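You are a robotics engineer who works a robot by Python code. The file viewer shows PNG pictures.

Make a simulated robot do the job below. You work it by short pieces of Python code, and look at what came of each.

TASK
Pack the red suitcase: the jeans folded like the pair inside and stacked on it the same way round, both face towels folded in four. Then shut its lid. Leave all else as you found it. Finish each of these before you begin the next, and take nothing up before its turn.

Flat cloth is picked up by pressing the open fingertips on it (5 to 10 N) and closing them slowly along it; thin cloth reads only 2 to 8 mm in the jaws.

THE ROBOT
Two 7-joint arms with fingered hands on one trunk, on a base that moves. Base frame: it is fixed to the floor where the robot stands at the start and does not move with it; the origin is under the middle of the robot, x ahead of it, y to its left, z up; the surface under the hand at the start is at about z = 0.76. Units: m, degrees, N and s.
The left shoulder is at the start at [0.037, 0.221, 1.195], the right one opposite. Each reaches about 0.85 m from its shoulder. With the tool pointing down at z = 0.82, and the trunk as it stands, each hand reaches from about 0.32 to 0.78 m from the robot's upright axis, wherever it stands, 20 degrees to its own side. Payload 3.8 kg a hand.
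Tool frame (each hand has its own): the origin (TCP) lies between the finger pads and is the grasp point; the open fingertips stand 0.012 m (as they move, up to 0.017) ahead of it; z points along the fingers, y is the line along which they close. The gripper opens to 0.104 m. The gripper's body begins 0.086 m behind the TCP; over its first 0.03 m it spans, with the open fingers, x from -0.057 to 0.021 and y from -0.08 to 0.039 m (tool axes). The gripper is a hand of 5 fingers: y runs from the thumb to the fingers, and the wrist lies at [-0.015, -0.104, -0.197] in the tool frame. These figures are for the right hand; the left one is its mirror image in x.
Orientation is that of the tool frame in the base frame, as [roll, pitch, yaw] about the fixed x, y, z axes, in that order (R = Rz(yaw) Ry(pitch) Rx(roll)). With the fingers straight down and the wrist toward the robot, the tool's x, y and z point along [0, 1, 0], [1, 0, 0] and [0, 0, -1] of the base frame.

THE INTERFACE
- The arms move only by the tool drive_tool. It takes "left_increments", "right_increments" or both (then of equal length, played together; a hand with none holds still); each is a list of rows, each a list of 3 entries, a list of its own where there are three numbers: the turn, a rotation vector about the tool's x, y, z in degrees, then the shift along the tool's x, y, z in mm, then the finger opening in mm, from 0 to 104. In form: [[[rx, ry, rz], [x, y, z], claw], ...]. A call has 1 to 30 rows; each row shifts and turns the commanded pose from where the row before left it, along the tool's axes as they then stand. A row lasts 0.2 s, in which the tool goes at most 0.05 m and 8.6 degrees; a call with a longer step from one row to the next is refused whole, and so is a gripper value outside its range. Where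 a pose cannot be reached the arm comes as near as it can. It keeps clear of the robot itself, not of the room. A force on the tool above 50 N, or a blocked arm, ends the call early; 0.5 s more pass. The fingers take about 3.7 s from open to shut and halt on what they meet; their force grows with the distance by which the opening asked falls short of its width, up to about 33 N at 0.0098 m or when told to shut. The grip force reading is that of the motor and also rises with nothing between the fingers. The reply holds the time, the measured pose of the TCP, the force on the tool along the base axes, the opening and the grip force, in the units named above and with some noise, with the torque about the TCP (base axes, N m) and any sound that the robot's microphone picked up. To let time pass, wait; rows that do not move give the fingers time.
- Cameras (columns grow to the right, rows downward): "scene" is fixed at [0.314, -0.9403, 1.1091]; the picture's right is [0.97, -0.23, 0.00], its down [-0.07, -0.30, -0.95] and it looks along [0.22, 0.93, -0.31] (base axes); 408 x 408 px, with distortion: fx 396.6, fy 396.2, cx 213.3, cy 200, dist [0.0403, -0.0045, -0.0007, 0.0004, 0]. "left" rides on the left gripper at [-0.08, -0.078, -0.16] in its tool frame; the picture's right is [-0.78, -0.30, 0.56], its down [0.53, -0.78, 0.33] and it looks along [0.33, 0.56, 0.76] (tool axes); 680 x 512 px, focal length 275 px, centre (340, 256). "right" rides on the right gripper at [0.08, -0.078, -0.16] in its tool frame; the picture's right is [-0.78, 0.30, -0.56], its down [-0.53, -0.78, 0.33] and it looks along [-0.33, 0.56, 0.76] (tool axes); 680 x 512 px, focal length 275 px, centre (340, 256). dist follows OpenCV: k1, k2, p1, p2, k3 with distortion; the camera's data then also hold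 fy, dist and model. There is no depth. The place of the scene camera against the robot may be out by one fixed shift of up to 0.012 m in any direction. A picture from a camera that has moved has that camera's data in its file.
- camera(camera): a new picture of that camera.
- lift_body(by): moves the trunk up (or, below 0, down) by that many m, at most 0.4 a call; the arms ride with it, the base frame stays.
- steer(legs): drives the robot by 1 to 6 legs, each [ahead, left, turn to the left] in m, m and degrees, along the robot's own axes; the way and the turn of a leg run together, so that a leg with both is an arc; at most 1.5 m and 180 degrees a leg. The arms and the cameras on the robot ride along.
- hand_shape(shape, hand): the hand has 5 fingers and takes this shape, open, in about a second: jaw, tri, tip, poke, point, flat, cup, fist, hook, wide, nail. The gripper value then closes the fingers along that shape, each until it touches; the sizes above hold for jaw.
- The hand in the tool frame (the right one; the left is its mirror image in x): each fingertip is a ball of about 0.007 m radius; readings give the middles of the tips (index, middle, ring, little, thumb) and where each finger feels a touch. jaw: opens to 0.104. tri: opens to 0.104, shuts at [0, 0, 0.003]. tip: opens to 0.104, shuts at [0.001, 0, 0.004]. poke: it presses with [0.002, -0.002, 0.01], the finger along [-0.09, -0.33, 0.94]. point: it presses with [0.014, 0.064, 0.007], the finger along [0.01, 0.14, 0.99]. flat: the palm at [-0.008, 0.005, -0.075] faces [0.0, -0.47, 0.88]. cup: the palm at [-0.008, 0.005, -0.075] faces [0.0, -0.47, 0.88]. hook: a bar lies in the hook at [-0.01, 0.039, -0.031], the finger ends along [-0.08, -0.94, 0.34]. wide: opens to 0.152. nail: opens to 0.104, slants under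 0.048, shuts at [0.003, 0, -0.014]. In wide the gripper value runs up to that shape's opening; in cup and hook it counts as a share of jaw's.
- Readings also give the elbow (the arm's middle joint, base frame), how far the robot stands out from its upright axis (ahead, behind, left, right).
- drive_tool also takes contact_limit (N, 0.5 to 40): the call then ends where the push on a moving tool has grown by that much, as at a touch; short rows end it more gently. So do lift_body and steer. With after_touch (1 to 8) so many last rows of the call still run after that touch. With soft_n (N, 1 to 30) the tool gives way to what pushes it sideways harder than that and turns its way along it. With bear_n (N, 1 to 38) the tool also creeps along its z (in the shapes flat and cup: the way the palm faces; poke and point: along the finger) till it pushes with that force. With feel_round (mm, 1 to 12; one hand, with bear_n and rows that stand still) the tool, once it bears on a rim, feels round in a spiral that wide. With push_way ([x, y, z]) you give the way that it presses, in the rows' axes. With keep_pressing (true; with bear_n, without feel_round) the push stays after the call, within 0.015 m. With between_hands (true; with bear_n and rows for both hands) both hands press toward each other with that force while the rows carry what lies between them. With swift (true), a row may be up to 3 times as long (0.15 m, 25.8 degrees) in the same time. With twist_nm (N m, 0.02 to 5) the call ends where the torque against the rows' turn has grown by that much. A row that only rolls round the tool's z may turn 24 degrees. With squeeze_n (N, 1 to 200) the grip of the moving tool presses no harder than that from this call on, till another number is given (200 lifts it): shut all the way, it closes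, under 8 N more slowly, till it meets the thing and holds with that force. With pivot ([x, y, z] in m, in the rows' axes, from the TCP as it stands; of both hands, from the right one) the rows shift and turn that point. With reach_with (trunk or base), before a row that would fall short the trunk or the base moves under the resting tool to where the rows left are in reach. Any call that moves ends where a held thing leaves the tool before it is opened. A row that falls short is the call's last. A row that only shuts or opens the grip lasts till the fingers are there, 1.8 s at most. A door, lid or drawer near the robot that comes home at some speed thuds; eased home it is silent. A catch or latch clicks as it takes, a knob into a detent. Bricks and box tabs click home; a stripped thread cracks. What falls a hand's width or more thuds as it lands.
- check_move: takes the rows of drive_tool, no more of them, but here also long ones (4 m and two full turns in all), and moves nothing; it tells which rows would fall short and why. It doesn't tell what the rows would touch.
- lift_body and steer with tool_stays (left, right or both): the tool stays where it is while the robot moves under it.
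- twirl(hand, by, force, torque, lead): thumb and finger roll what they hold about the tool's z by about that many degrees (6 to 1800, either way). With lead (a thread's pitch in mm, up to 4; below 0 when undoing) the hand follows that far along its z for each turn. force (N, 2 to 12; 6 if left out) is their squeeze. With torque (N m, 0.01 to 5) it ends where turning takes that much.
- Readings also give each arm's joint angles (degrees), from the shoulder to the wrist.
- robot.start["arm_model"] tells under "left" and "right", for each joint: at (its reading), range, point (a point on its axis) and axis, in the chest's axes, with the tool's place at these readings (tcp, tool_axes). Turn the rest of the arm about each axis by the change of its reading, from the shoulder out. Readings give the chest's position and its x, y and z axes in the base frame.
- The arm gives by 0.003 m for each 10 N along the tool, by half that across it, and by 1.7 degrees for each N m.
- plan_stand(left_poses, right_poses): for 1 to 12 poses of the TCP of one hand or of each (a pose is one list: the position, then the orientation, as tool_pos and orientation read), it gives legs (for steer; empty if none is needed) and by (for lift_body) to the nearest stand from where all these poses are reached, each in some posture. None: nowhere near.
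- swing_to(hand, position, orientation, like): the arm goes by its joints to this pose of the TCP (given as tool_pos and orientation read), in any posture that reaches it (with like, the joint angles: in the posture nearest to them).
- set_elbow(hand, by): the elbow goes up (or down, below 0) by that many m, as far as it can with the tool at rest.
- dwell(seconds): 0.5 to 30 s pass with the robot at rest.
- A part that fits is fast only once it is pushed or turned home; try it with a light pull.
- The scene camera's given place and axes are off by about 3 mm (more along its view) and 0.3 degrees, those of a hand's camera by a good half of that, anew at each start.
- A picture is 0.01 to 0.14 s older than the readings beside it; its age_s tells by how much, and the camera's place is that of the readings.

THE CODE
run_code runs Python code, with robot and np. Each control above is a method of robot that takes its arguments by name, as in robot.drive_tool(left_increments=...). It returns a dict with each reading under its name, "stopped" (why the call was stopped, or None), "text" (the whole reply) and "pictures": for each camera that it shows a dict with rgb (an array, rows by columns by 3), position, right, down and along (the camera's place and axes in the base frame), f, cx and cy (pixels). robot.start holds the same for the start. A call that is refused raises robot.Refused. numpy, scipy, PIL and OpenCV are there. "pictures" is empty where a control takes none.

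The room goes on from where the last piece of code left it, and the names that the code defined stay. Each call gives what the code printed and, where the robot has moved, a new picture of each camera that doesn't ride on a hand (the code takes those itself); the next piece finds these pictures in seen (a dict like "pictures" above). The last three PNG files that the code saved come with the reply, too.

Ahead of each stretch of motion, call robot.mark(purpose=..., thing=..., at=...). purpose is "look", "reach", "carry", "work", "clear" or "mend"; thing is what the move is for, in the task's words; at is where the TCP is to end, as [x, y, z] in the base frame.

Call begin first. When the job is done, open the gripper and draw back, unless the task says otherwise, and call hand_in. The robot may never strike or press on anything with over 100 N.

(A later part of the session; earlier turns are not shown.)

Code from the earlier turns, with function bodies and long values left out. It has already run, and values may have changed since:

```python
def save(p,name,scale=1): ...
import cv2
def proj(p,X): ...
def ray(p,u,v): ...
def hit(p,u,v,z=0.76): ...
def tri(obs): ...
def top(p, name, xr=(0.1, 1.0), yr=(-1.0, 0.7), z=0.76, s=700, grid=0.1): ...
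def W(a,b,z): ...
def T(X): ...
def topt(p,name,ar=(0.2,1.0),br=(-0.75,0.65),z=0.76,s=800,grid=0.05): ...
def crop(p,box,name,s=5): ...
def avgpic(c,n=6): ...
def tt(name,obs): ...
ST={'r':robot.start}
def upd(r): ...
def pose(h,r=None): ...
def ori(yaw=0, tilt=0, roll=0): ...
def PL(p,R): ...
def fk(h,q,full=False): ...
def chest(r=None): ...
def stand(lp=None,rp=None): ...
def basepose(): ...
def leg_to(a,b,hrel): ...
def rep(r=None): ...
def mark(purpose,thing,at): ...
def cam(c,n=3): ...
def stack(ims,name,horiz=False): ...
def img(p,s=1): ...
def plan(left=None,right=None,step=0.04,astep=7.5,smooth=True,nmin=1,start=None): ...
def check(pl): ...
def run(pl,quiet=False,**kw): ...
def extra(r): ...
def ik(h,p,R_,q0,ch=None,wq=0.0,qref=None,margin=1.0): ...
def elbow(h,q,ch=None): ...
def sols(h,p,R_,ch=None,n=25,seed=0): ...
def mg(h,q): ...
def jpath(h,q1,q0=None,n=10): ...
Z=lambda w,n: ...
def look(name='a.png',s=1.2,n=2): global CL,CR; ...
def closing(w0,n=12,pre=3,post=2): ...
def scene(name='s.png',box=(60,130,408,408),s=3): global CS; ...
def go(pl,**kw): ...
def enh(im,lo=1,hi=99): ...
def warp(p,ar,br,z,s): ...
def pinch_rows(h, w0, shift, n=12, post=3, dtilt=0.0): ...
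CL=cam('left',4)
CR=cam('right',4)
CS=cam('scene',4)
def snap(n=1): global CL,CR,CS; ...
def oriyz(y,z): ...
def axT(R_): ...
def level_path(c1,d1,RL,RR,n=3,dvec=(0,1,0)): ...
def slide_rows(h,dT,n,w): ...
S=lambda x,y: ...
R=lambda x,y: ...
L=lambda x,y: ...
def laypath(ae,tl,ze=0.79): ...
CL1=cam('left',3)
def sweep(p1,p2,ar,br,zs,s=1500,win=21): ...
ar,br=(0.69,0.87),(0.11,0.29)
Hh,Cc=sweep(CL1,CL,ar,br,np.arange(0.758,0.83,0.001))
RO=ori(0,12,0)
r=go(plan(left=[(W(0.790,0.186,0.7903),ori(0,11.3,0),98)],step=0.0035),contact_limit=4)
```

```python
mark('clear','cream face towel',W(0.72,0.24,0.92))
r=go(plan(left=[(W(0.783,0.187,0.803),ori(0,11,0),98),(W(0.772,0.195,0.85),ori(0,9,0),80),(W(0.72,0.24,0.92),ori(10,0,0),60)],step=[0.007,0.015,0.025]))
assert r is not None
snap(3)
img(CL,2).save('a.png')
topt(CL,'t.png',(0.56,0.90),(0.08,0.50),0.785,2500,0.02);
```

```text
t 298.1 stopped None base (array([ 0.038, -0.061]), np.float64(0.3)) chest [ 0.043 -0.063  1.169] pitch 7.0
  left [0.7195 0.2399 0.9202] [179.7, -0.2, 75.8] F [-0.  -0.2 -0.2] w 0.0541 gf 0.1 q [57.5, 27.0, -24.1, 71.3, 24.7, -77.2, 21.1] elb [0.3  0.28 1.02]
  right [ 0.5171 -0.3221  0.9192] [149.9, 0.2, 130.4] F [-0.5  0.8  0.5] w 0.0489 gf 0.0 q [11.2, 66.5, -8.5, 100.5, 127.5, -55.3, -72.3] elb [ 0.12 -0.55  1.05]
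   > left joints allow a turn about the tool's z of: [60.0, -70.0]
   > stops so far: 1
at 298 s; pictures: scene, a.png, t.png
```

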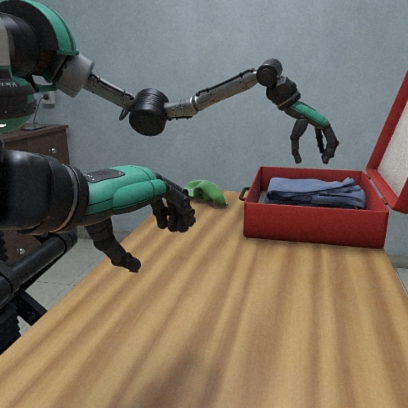

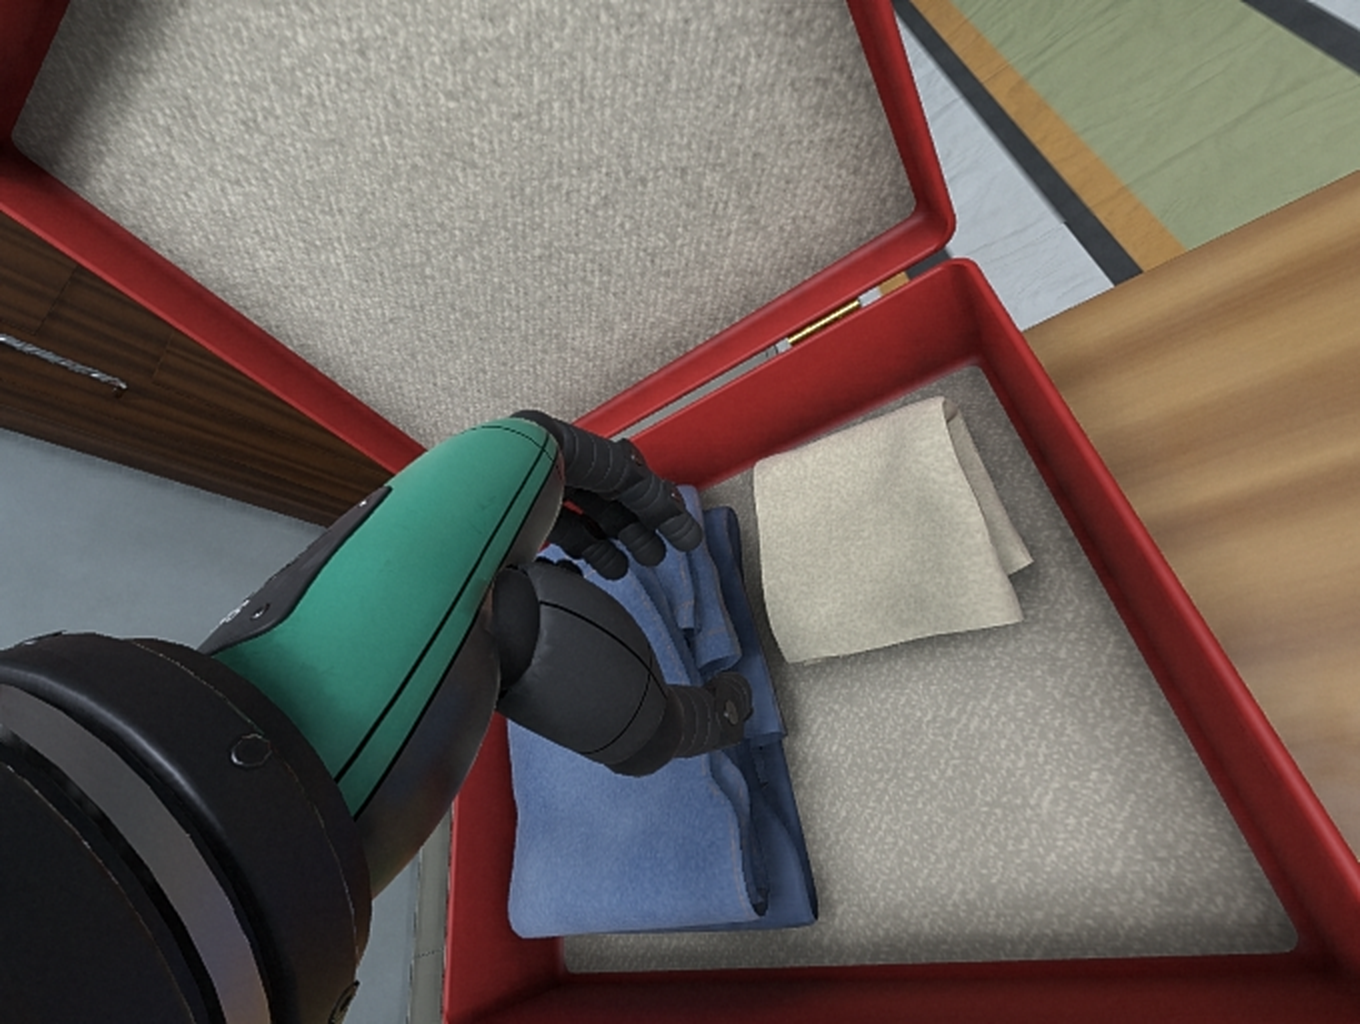

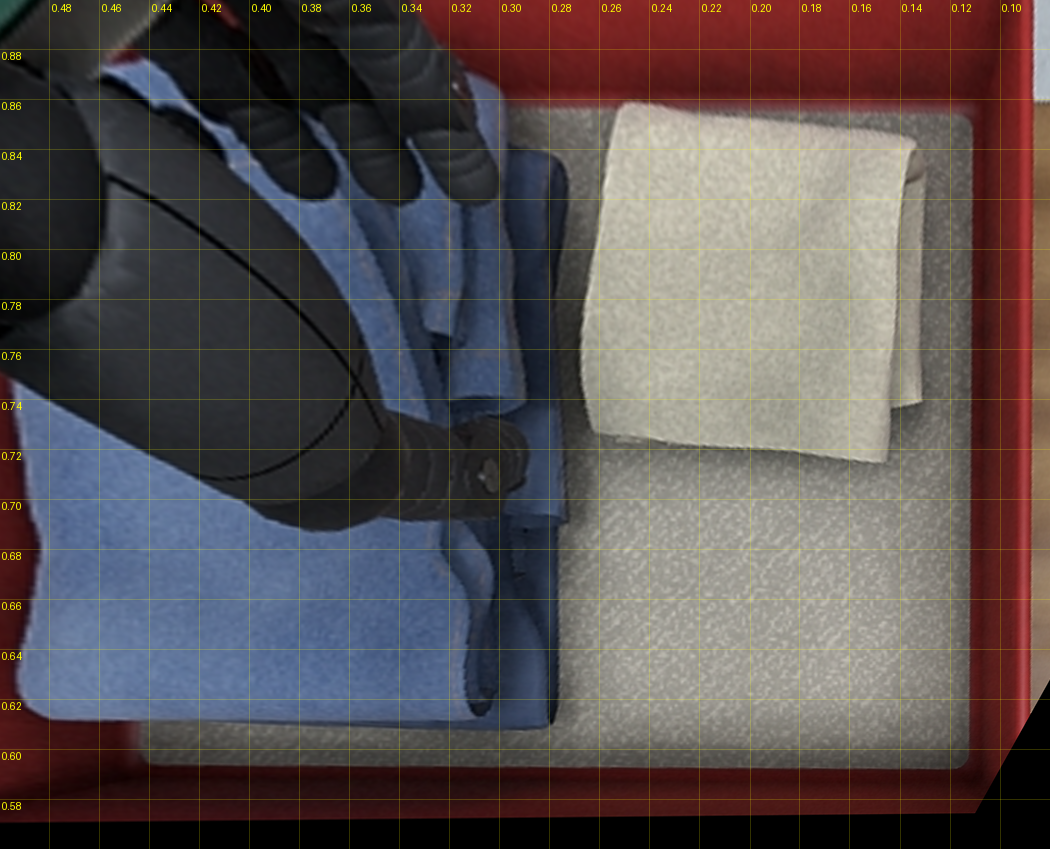

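```python
q0=np.array(ST['r']['left_joint angles'])
for yaw in (-45,-20,0,30,60,90,120):
    q=q0;out=[]
    for p in [W(0.55,0.30,0.94),W(0.42,0.36,0.92),W(0.358,0.415,0.85),W(0.358,0.415,0.777)]:
        q,e,ea=ik('left',p,ori(yaw,0,0),q);out.append((np.round(q).astype(int).tolist(),round(e,1),round(ea,1)))
    print(yaw,out[1],out[3],np.round(T(elbow('left',q)),2))
for yaw in (0,30,60,90):
    print(yaw,check(plan(left=[(W(0.55,0.30,0.95),ori(yaw/2,0,0),50),(W(0.40,0.37,0.91),ori(yaw,0,0),45),(W(0.358,0.415,0.78),ori(yaw,0,0),45)]))['text'][:0])
stack([crop(CR,(90,40,230,160),None,7),crop(CS,(160,165,250,220),None,10)],'b.png',True);
```

```text
-45 ([-8, 50, 36, 111, 84, -90, -44], np.float64(0.0), np.float64(0.0)) ([-19, 37, 39, 100, 79, -83, -69], np.float64(0.0), np.float64(0.0)) [-0.14  0.32  0.95]
-20 ([-1, 33, 39, 122, 60, -96, -25], np.float64(0.0), np.float64(0.0)) ([-14, 20, 46, 110, 59, -83, -51], np.float64(0.0), np.float64(0.0)) [-0.11  0.25  0.91]
0 ([-4, 30, 38, 129, 46, -94, -6], np.float64(0.0), np.float64(0.0)) ([-18, 15, 45, 118, 47, -75, -30], np.float64(0.0), np.float64(0.0)) [-0.12  0.22  0.9 ]
30 ([-8, 36, 30, 135, 28, -96, 31], np.float64(0.0), np.float64(0.0)) ([-24, 16, 37, 125, 24, -68, 11], np.float64(0.0), np.float64(0.0)) [-0.14  0.22  0.92]
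60 ([0, 43, 15, 133, 15, -112, 63], np.float64(0.0), np.float64(0.0)) ([-25, 26, 25, 127, 4, -81, 56], np.float64(0.0), np.float64(0.0)) [-0.15  0.26  0.93]
90 ([82, 84, -83, 125, 55, -108, 128], np.float64(0.0), np.float64(0.0)) ([69, 90, -98, 121, 40, -84, 135], np.float64(0.0), np.float64(0.0)) [-0.09  0.45  1.15]
120 ([39, -20, 31, 113, -78, -110, 55], np.float64(0.0), np.float64(0.0)) ([24, -21, 44, 111, -62, -92, 63], np.float64(0.0), np.float64(0.0)) [0.14 0.15 0.9 ]
rows 14 every row is in reach
left fingertips at the last pose, as now bent (base frame): [[0.527, 0.209, 0.777], [0.536, 0.224, 0.777], [0.545, 0.238, 0.781], [0.551, 0.251, 0.792], [0.47, 0.242, 0.778]]
0 
rows 14 every row is in reach
left fingertips at the last pose, as now bent (base frame): [[0.533, 0.226, 0.777], [0.534, 0.243, 0.777], [0.534, 0.259, 0.781], [0.533, 0.274, 0.792], [0.467, 0.225, 0.778]]
30 
rows 14 every row is in reach
left fingertips at the last pose, as now bent (base frame): [[0.53, 0.244, 0.777], [0.522, 0.259, 0.777], [0.514, 0.273, 0.781], [0.506, 0.285, 0.792], [0.473, 0.21, 0.778]]
60 
rows 15 every row is in reach
left fingertips at the last pose, as now bent (base frame): [[0.519, 0.258, 0.777], [0.504, 0.267, 0.777], [0.49, 0.275, 0.781], [0.477, 0.281, 0.792], [0.487, 0.2, 0.778]]
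90
at 298 s; pictures: scene, b.png
```

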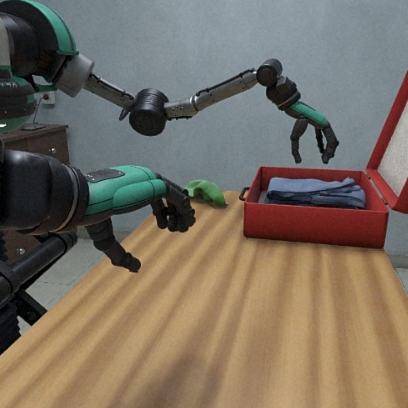

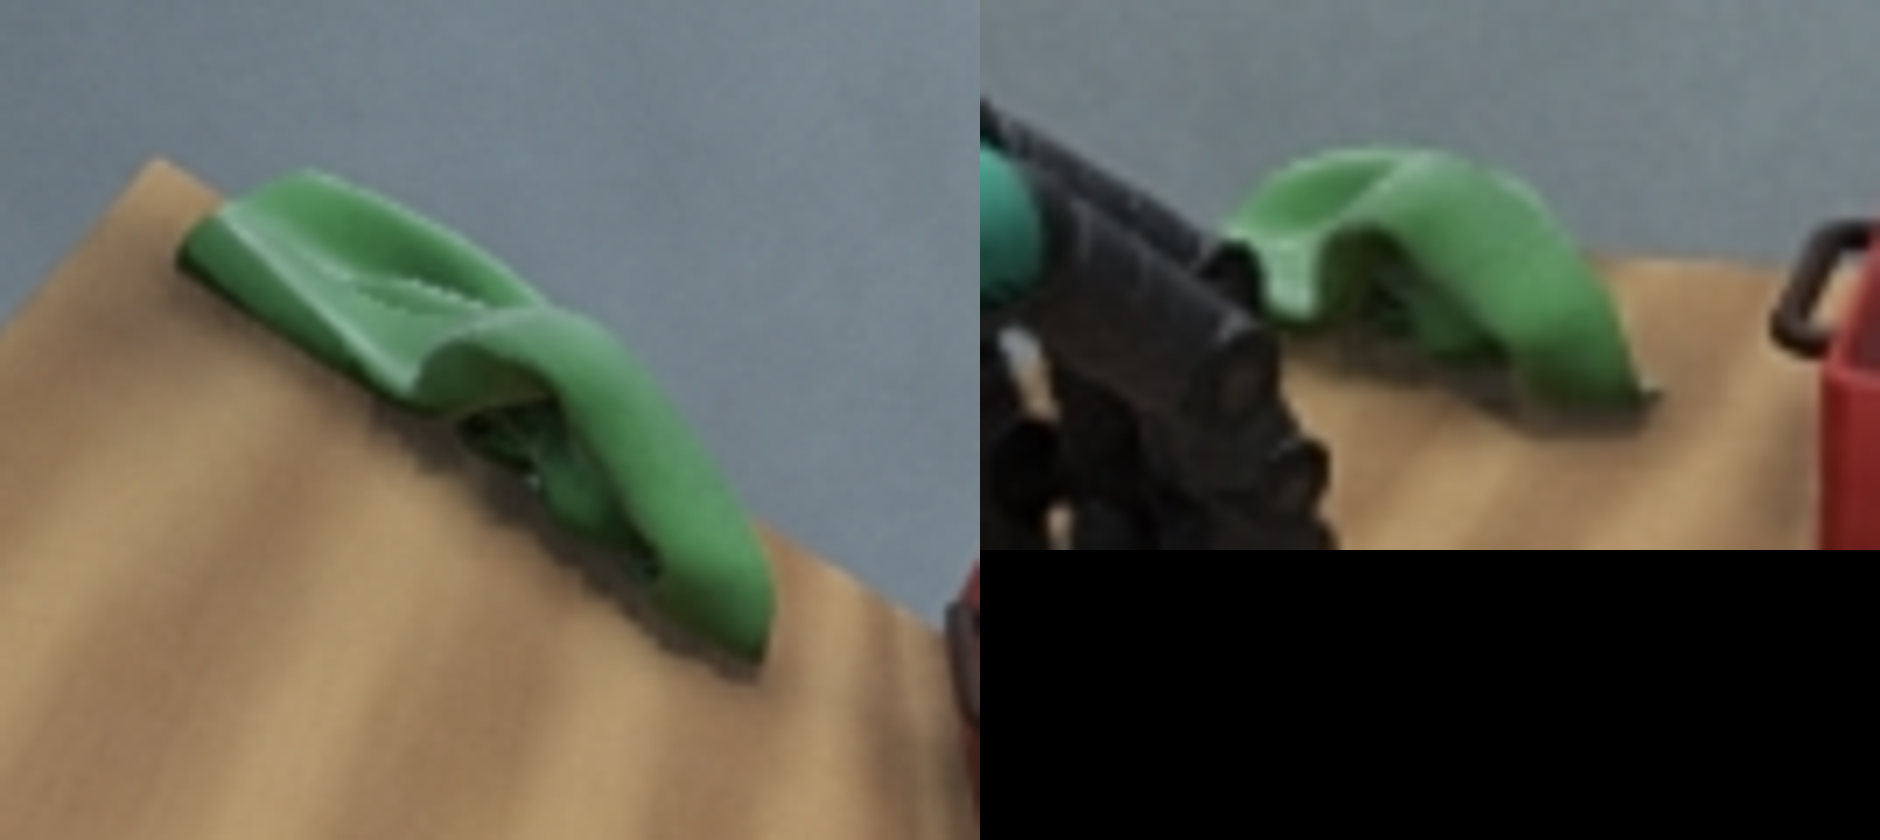

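```python
mark('reach','green face towel',W(0.40,0.43,0.91))
r=go(plan(left=[(W(0.60,0.33,0.955),ori(12,0,0),50),(W(0.46,0.42,0.94),ori(12,0,0),45)],step=0.04),quiet=True)
assert r is not None
CL1=cam('left',2)
r=go(plan(left=[(W(0.395,0.435,0.905),ori(12,0,0),45)],step=0.025))
assert r is not None
snap(3)
stack([img(CL1,1.4),img(CL,1.4)],'a.png',True)
stack([topt(CL1,None,(0.30,0.56),(0.26,0.54),0.78,3000,0.02),topt(CL,None,(0.30,0.56),(0.26,0.54),0.78,3000,0.02)],'t.png',True);
```

```text
t 301.8 stopped None base (array([ 0.038, -0.061]), np.float64(0.3)) chest [ 0.043 -0.063  1.17 ] pitch 7.0
  left [0.3945 0.4352 0.9044] [179.7, 0.0, 77.3] F [-0.2  0.  -0.6] w 0.0454 gf 0.0 q [-18.0, 36.2, 47.3, 123.8, 50.5, -82.5, 0.4] elb [0.01 0.35 0.96]
  right [ 0.5171 -0.3221  0.9193] [149.9, 0.2, 130.4] F [-0.4  0.9  0.4] w 0.0489 gf 0.0 q [11.3, 66.4, -8.6, 100.4, 127.4, -55.3, -72.4] elb [ 0.12 -0.55  1.05]
   > left joints allow a turn about the tool's z of: [190.0, -70.0]
   > stops so far: 1
at 302 s; pictures: scene, a.png, t.png
```

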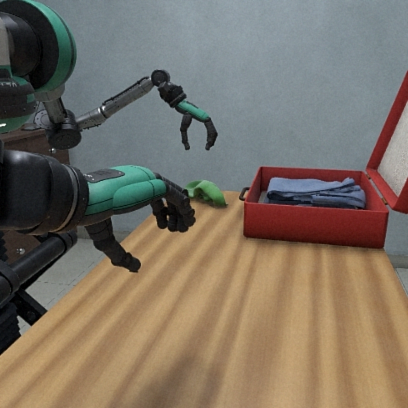

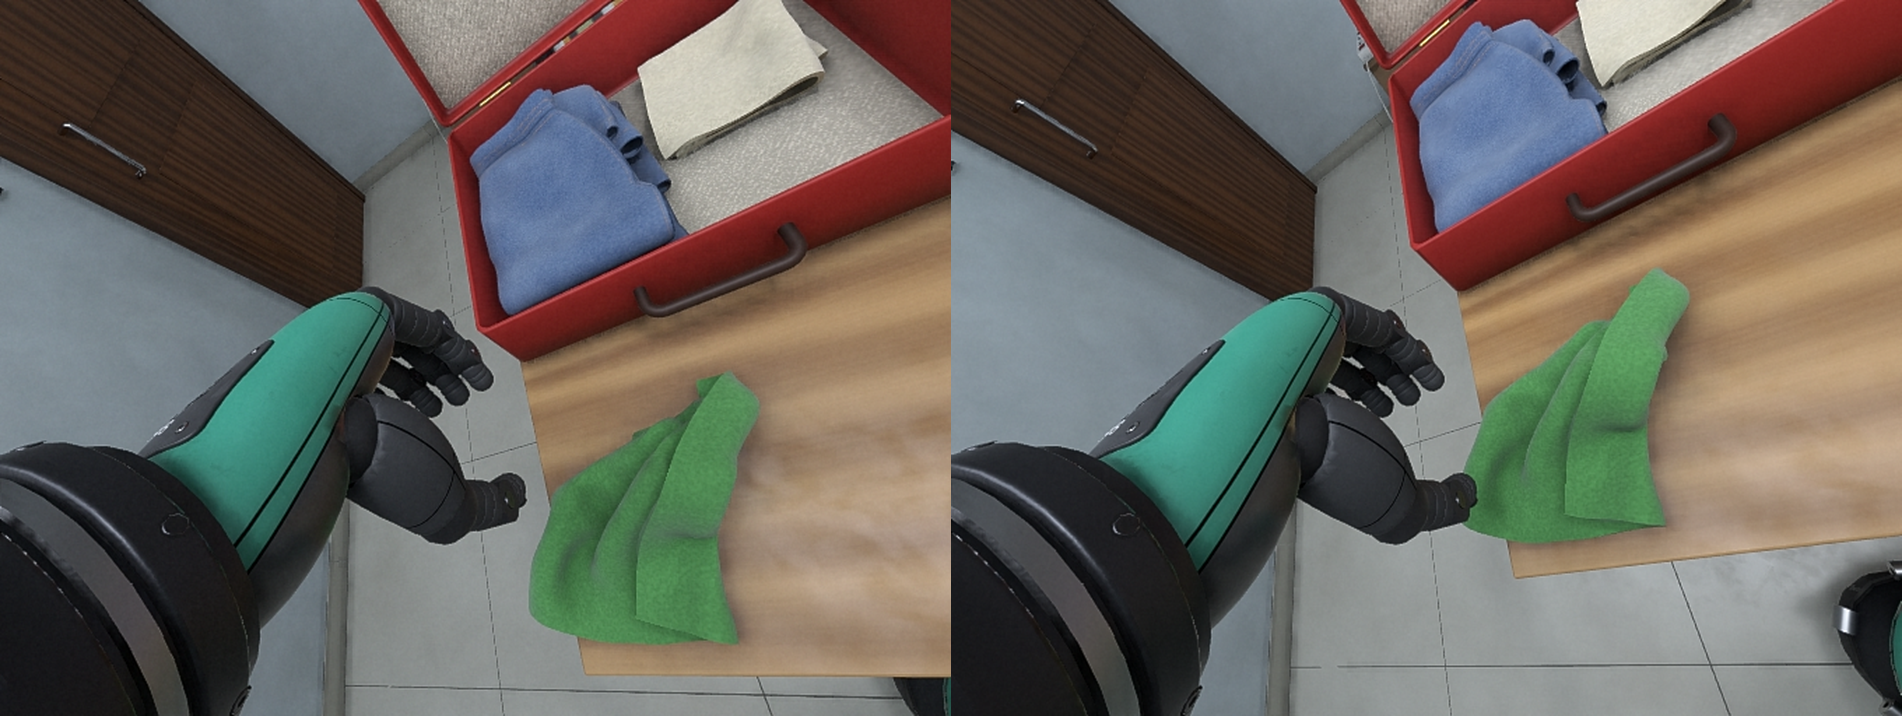

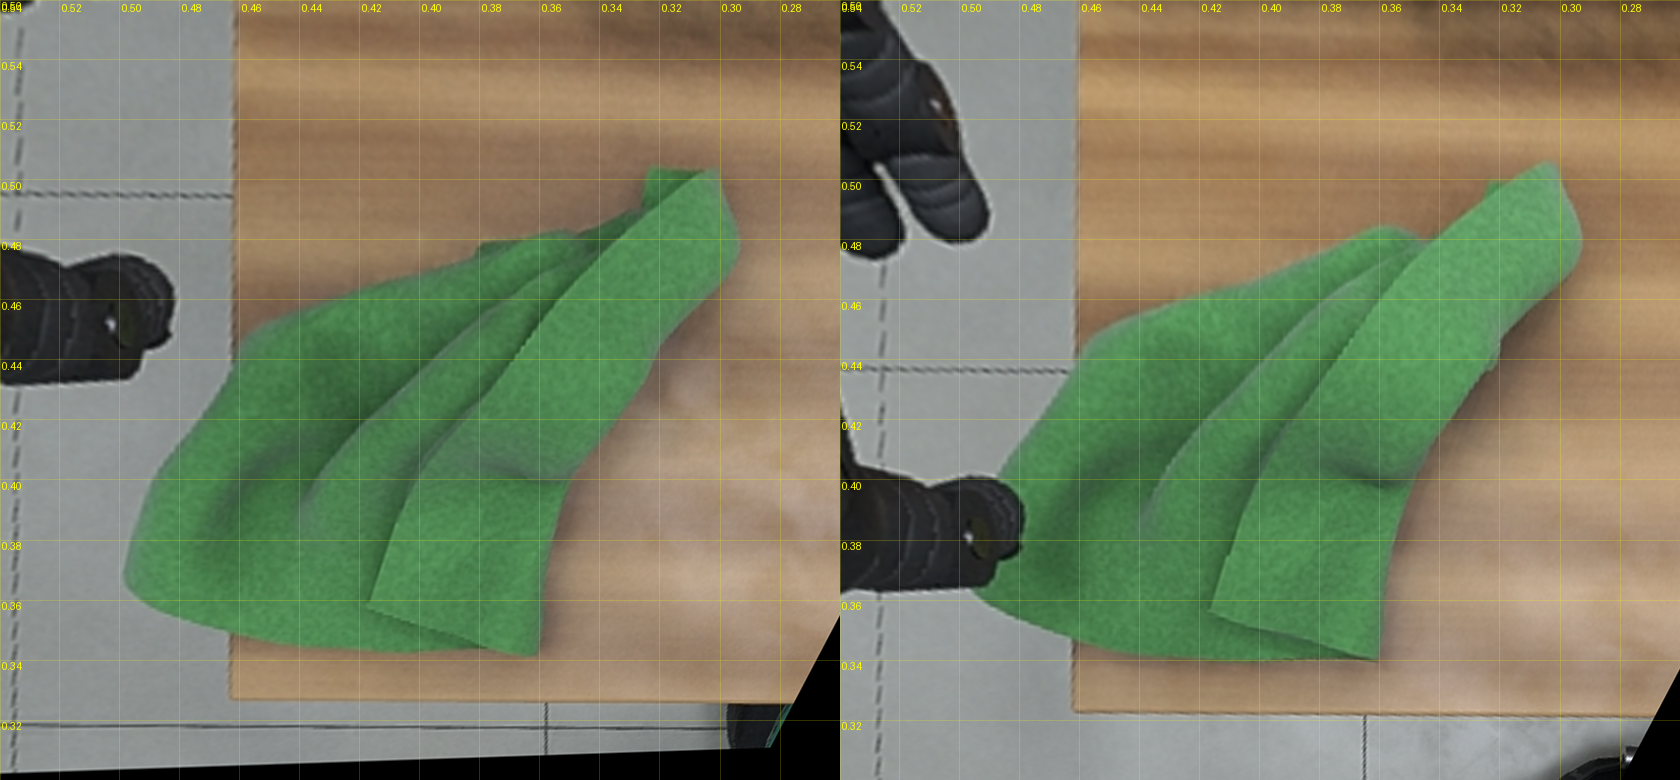

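```python
def hmap(p1,p2,ar,br,zs,d=0.01,thr=0.45,win=21):
    Hh,Cc=sweep(p1,p2,ar,br,zs,1500,win)
    bs=np.arange(br[1]-d,br[0]+d/2,-d)
    print('      '+' '.join('%5.3f'%b for b in bs))
    for a in np.arange(ar[1]-d,ar[0]+d/2,-d):
        i=int((ar[1]-a)*1500)
        print('%.3f '%a+' '.join(('%5d'%round(Hh[i,int((br[1]-b)*1500)]*1000) if Cc[i,int((br[1]-b)*1500)]>thr else '    .') for b in bs))
hmap(CL1,CL,(0.32,0.52),(0.29,0.49),np.arange(0.755,0.84,0.001))
stack([crop(CL1,(370,255,560,480),None,5),crop(CL,(360,180,550,405),None,5)],'a.png',True);
```

```text
0.480 0.470 0.460 0.450 0.440 0.430 0.420 0.410 0.400 0.390 0.380 0.370 0.360 0.350 0.340 0.330 0.320 0.310 0.300
0.510   757   780   766   790   759   832   833   835   758   756   757   757   838   839     .     .     .     .     .
0.500     .     .   803   821   757   758   757   757   759     .     .     .     .     .     .     .   797   795   784
0.490   758     .   758   759   758     .   760     .   819     .   765     .   781     .     .   799   799   796   788
0.480   757     .     .     .     .     .     .     .     .     .     .     .     .     .   804   804   801   798   793
0.470   758   781   823     .     .   786   839     .   839     .     .     .   796     .   807   805   803   799     .
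0.460   758   781   767   791     .   779   779   776     .   786     .   800     .   811   810   807   804   787   785
0.450     .   782   805   791   814   780   779   776     .   796   798   802   812   813   811   809   789   788   788
0.440     .     .   805   828   787   777   773   785   791   794   800   810   814   815   813   812   790   791     .
0.430     .   776     .   790   788   773     .   787   790   795   806   810   814   813   812     .     .     .   792
0.420   780   781   786   789   783   778   783   787     .   796   801   808   811   812     .   785   757     .   759
0.410   779   784   789   783   774   779   782   789   786   795   800     .     .   801     .   795     .   758   758
0.400     .   769   764   763   774   777   785   770   776     .   772   777   778   779     .   759   825     .   758
0.390     .     .   766   765   774   778   755   769   773   772   770   771   771   755   759     .     .     .   758
0.380     .     .   764   765     .   772   771   756   771   769   770   772   773   761   823   759   758   758   757
0.370     .   770   767   764   765   766   767   770   770   770   772   775   773   759   759   758   759   758   757
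0.360   778   770   767   765   764   765   772   773   773   773   776   777   774   759   759   759     .   758   758
0.350   778   773   770   765   765   765   773   773   775   778   781   781   760   759   758   758     .     .     .
0.340   760   784   807   765   761   764   764     .     .   782   781     .   769   760   758   757   757   757   759
0.330   761   784   760   760   802   802   802   802   802   802   802   802   760   760   760   760   760   760   760
at 302 s; pictures: a.png
```

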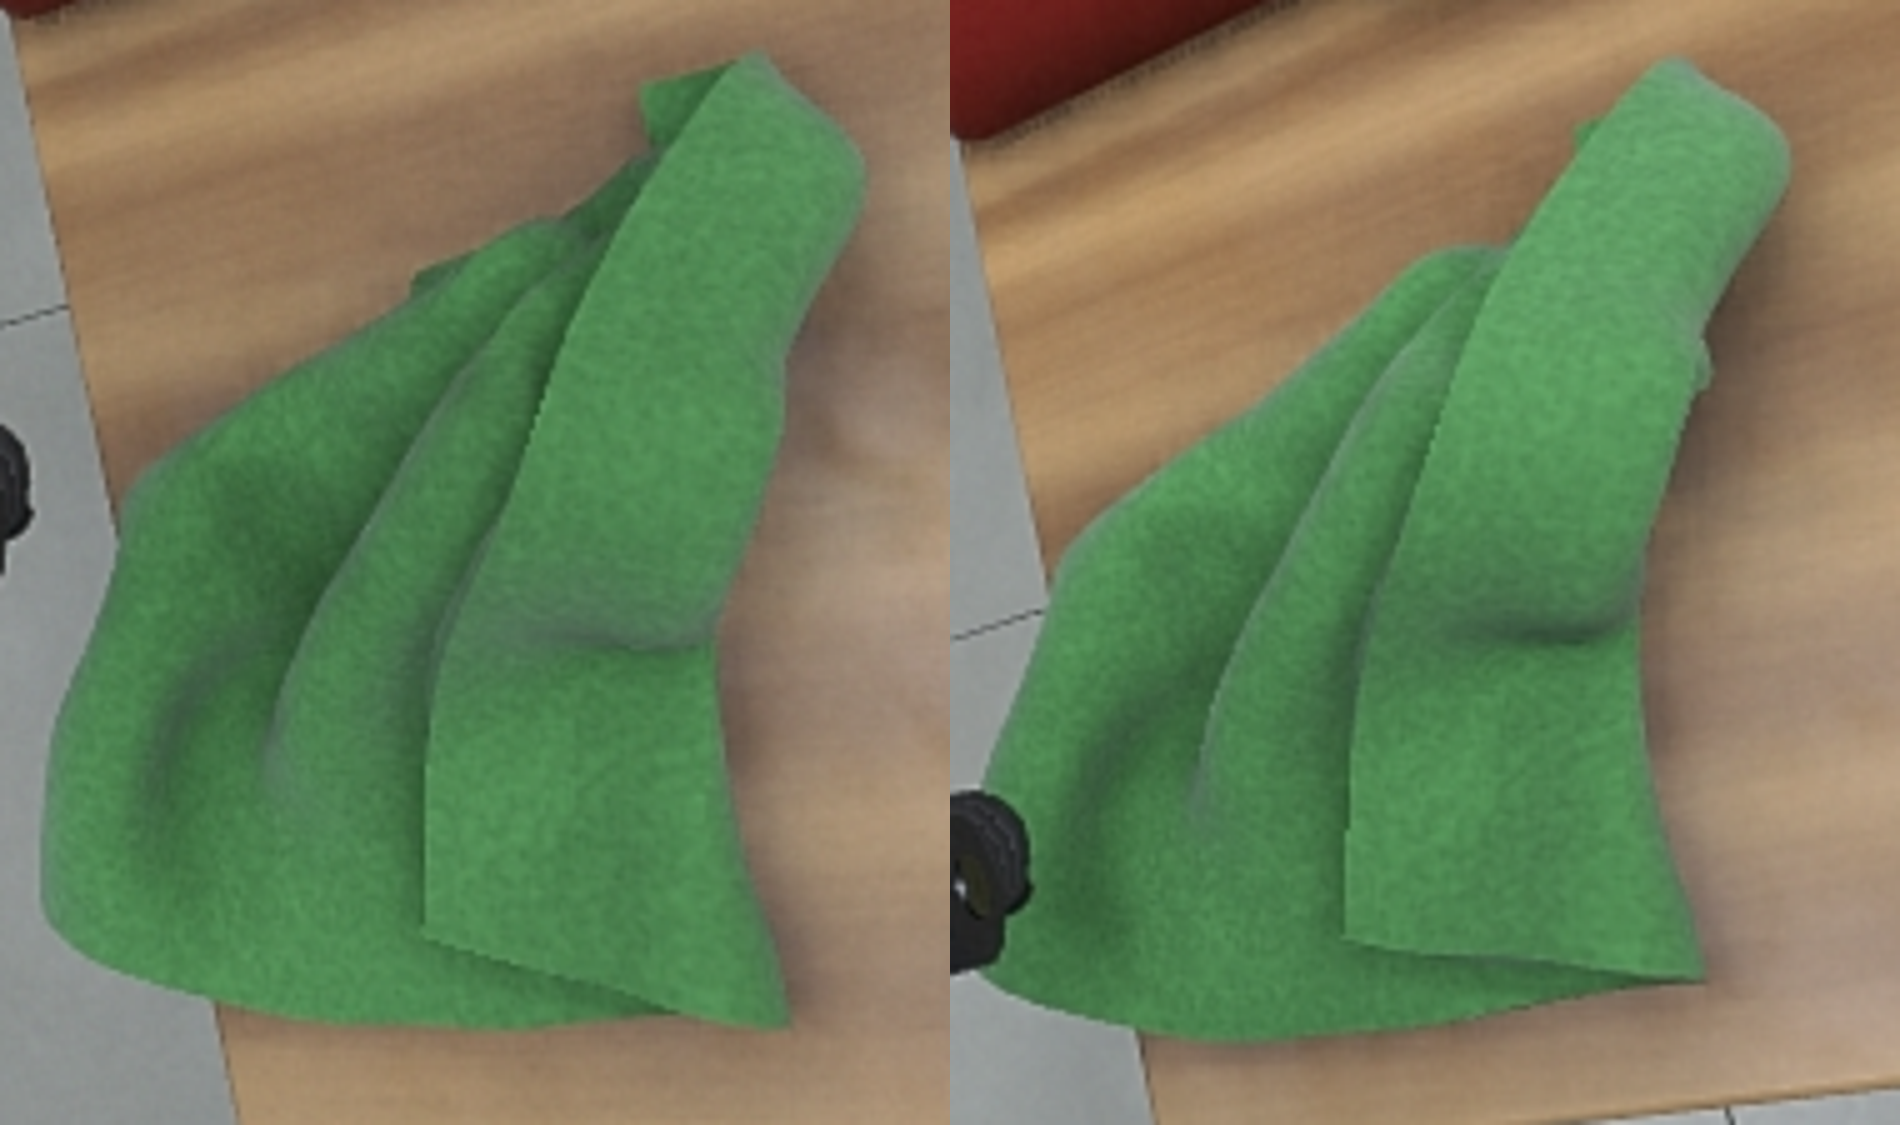

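```python
A=lambda x,y:(CL1,370+x/5,255+y/5); B=lambda x,y:(CL,360+(x-950)/5,180+y/5)
E=tt('E',[A(427,937),B(1345,935)]); tt('apex',[A(790,1025),B(1703,978)])
RG=ori(-15,20,0)
def thumb_tcp(Xc,R_,w): return Xc-R_.apply([0,-(w/2000+0.007),0.003])
P0=thumb_tcp(W(0.3335,0.3825,0.7730),RG,20);print(np.round(T(P0),4))
mark('reach','green face towel',P0)
r=go(plan(left=[(P0+W(0,0.006,0.05),ori(-12,17,0),22),(P0,RG,20)],step=[0.018,0.01]))
assert r is not None
print(r['left_fingertips'])
CL2=cam('left',3)
crop(CL2,(260,150,560,450),'a.png',4);
```

```text
E [0.357 0.418 0.777] [array([ 0.2, -0. ]), array([-0.2, -0. ])]
apex [0.34  0.362 0.773] [array([0.2, 0. ]), array([-0.2, -0. ])]
[0.3479 0.3786 0.7816]
t 304.5 stopped None base (array([ 0.038, -0.061]), np.float64(0.3)) chest [ 0.044 -0.063  1.169] pitch 7.0
  left [0.3486 0.3777 0.7817] [160.2, 0.0, 50.8] F [-0.2 -0.2 -0.2] w 0.0206 gf 0.0 q [-32.0, 13.5, 45.9, 116.7, 81.5, -57.3, -59.1] elb [-0.08  0.25  0.94]
  right [ 0.5172 -0.3221  0.9192] [149.9, 0.2, 130.4] F [-0.4  0.8  0.3] w 0.0489 gf 0.0 q [11.2, 66.5, -8.5, 100.5, 127.5, -55.2, -72.3] elb [ 0.12 -0.55  1.05]
   > left joints allow a turn about the tool's z of: [180.0, -50.0]
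   > stops so far: 1
[[-0.0065, 0.0169, 0.0041], [0.011, 0.0169, 0.0042], [0.027, 0.0177, 0.0009], [0.0419, 0.0194, -0.0116], [0.0, -0.0174, 0.0032]]
at 305 s; pictures: scene, a.png
```

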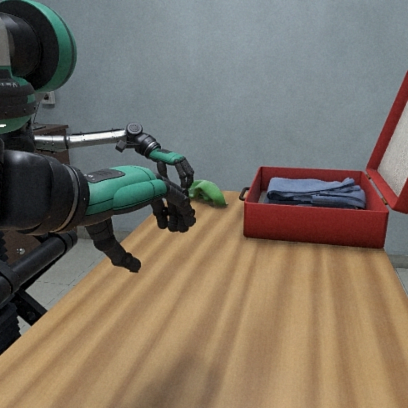

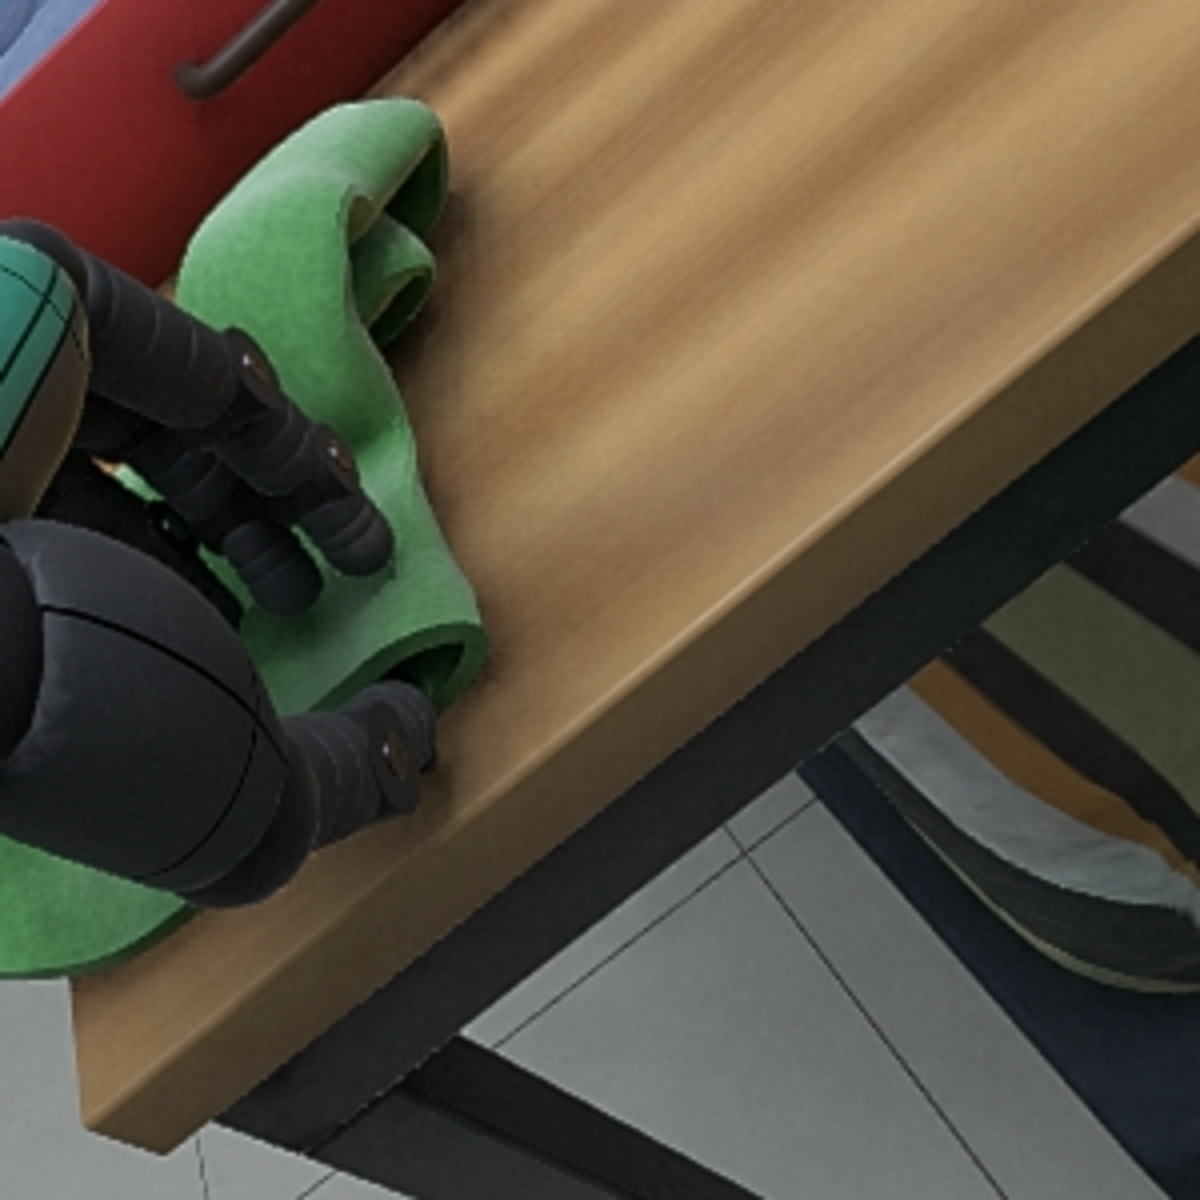

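```python
yh=W(0.966,-0.259,0)
p,_=pose('left')
P1=P0+yh*0.014;P2=P0+yh*0.022+W(0,0,0.002)
r=go(plan(left=[(P1,RG,20),(P2,RG,20)],step=0.004),quiet=True)
assert r is not None
c1=crop(cam('left',2),(260,150,560,450),None,3)
mark('work','green face towel',P2+W(0,0,0.006))
r=go(plan(left=[(P2+yh*(-0.001)+W(0,0,0.006),RG,0),(None,None,0)],step=0.0012,nmin=2))
print(r['left_fingertips'])
stack([c1,crop(cam('left',2),(260,150,560,450),None,3)],'a.png',True);
```

```text
t 308.4 stopped None base (array([ 0.038, -0.061]), np.float64(0.3)) chest [ 0.044 -0.063  1.169] pitch 7.0
  left [0.3681 0.3729 0.7896] [159.8, -0.2, 50.4] F [-0.   0.1 -0.3] w 0.0016 gf 33.0 q [-29.9, 15.4, 44.2, 117.0, 79.4, -56.8, -56.2] elb [-0.07  0.26  0.93]
  right [ 0.5172 -0.3221  0.9192] [149.9, 0.2, 130.4] F [-0.5  0.9  0.4] w 0.0489 gf 0.0 q [11.2, 66.5, -8.5, 100.5, 127.5, -55.3, -72.3] elb [ 0.12 -0.55  1.05]
   > left_mean force: [-0.01, -0.06, -0.34]
   > right_mean force: [-0.16, 0.99, 0.29]
   > left joints allow a turn about the tool's z of: [360.0, -50.0]
   > stops so far: 1
[[-0.0064, 0.008, 0.0031], [0.0122, 0.006, 0.002], [0.0274, 0.004, 0.0007], [0.0426, 0.0054, -0.0115], [-0.001, -0.0017, -0.0005]]
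at 308 s; pictures: scene, a.png
```

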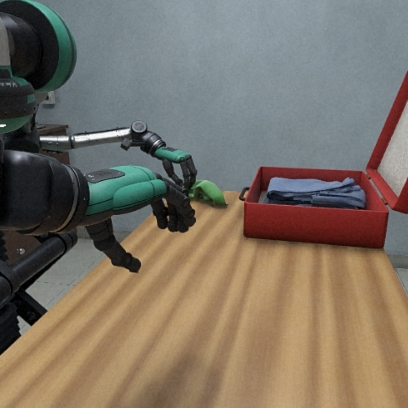

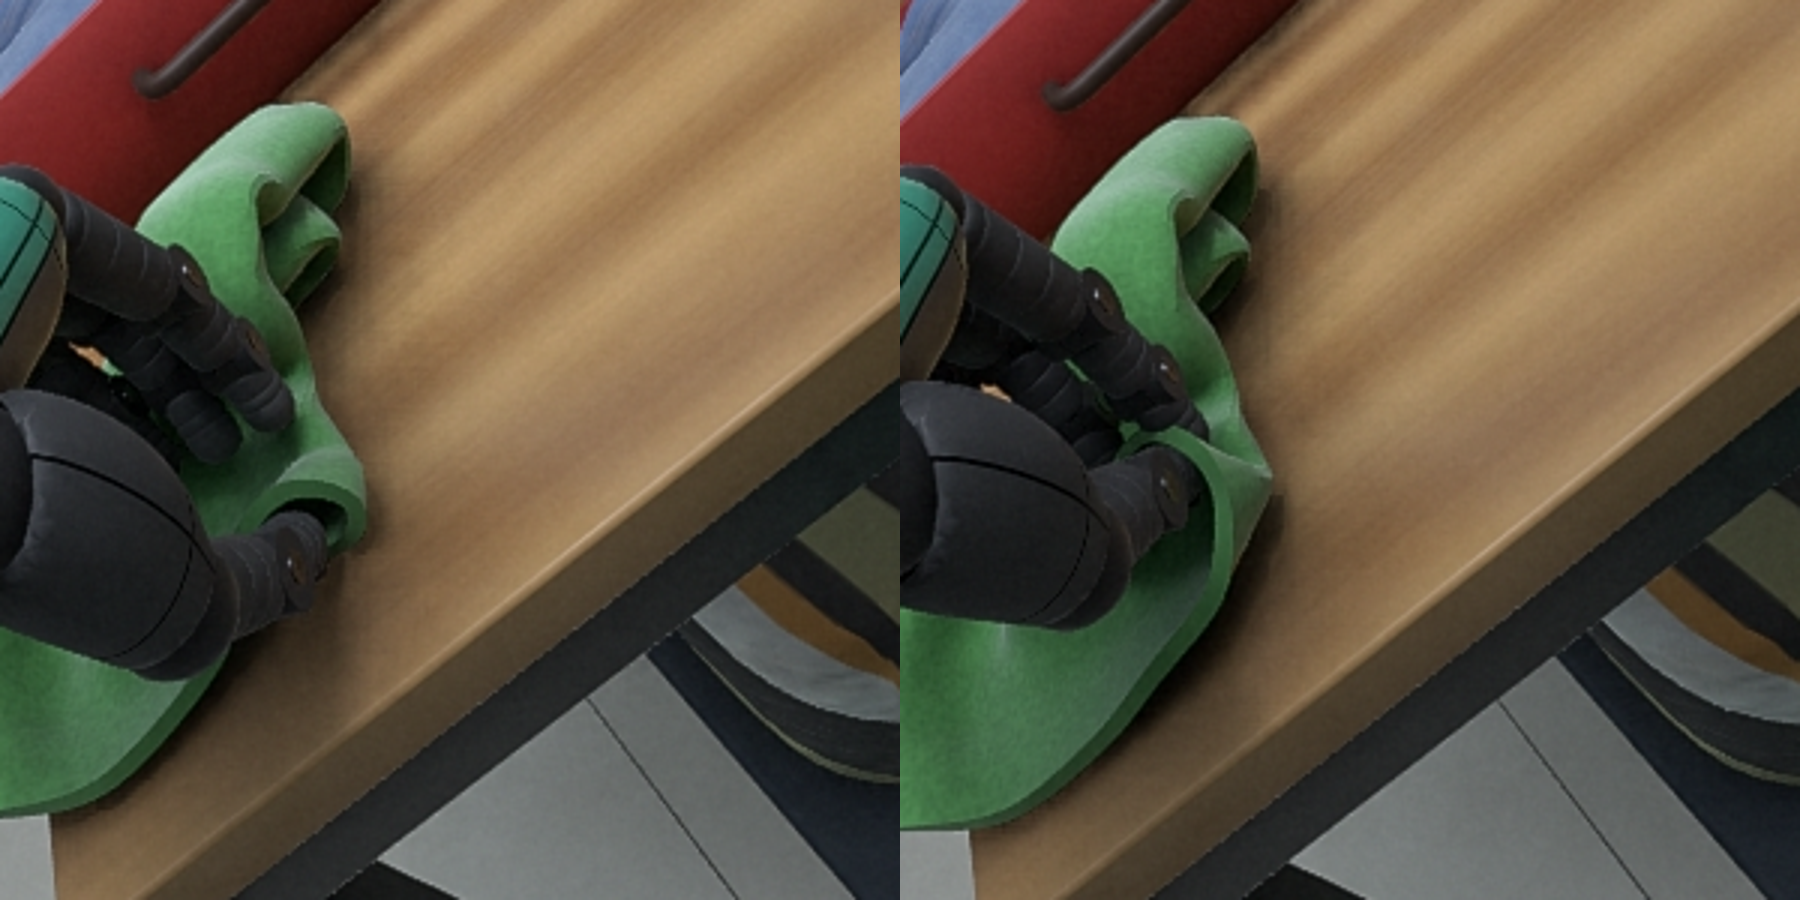

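```python
mark('carry','green face towel',W(0.54,-0.02,1.13))
pl=plan(left=[(W(0.372,0.372,0.87),ori(-15,20,0),0),(W(0.395,0.34,1.02),ori(-10,22,0),0),(W(0.47,0.18,1.12),ori(-5,22,-5),0),(W(0.54,-0.02,1.13),ori(0,20,-10),0)],step=[0.014,0.022,0.028,0.028])
r=go(pl)
assert r is not None
r=upd(robot.dwell(seconds=1.0))
look(n=1); crop(cam('scene',2),(110,10,330,280),'s.png',4);
```

```text
NOT RUN: left hand would fall short: row 19, 21, 23 (row 19: joint 4 at its end (1 is at the shoulder); short by 0.02 m and 1.0 degrees; another posture of the arm reaches the last pose; with reach_with the robot looks for a place from which the rows are in reach)
Traceback (most recent call last):
  File "code116", line 4, in <module>
    assert r is not None
           ^^^^^^^^^^^^^
AssertionError
at 308 s; pictures: scene
```

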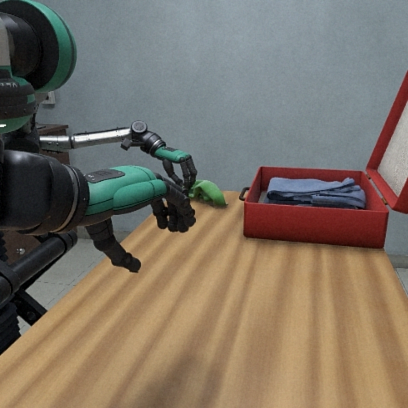

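```python
for c in [((0.385,0.37,0.87),(0.45,0.33,1.03),(0.53,0.17,1.12),(0.56,-0.02,1.13),(20,18,18,18)),((0.385,0.37,0.87),(0.46,0.33,1.03),(0.55,0.17,1.12),(0.57,-0.02,1.13),(18,15,15,15))]:
    t=c[4]
    pl=plan(left=[(W(*c[0]),ori(-15,t[0],0),0),(W(*c[1]),ori(-12,t[1],0),0),(W(*c[2]),ori(-8,t[2],-5),0),(W(*c[3]),ori(-3,t[3],-10),0)],step=[0.014,0.022,0.028,0.028])
    ok='every row is in reach' in robot.check_move(**pl)['text'];print(c,ok)
    if ok: break
assert ok
mark('carry','green face towel',W(*c[3]))
r=run(pl)
r=upd(robot.dwell(seconds=1.0))
look(n=1); crop(cam('scene',2),(110,10,330,280),'s.png',4);
```

```text
((0.385, 0.37, 0.87), (0.45, 0.33, 1.03), (0.53, 0.17, 1.12), (0.56, -0.02, 1.13), (20, 18, 18, 18)) True
t 315.1 stopped None base (array([ 0.038, -0.061]), np.float64(0.3)) chest [ 0.044 -0.062  1.169] pitch 7.0
  left [ 0.5604 -0.019   1.1304] [161.9, 9.9, 62.6] F [ 0.1  0.2 -0.7] w 0.0 gf 33.1 q [-33.6, 142.5, 59.7, 119.6, 67.6, -55.3, 94.8] elb [0.25 0.32 1.34]
  right [ 0.5173 -0.3219  0.9195] [149.9, 0.3, 130.3] F [-0.3  1.   0.2] w 0.0489 gf 0.1 q [11.2, 66.5, -8.4, 100.5, 127.5, -55.2, -72.3] elb [ 0.12 -0.55  1.05]
   > left joints allow a turn about the tool's z of: [40.0, -20.0]
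   > stops so far: 1
at 317 s; pictures: scene, a.png, s.png
```

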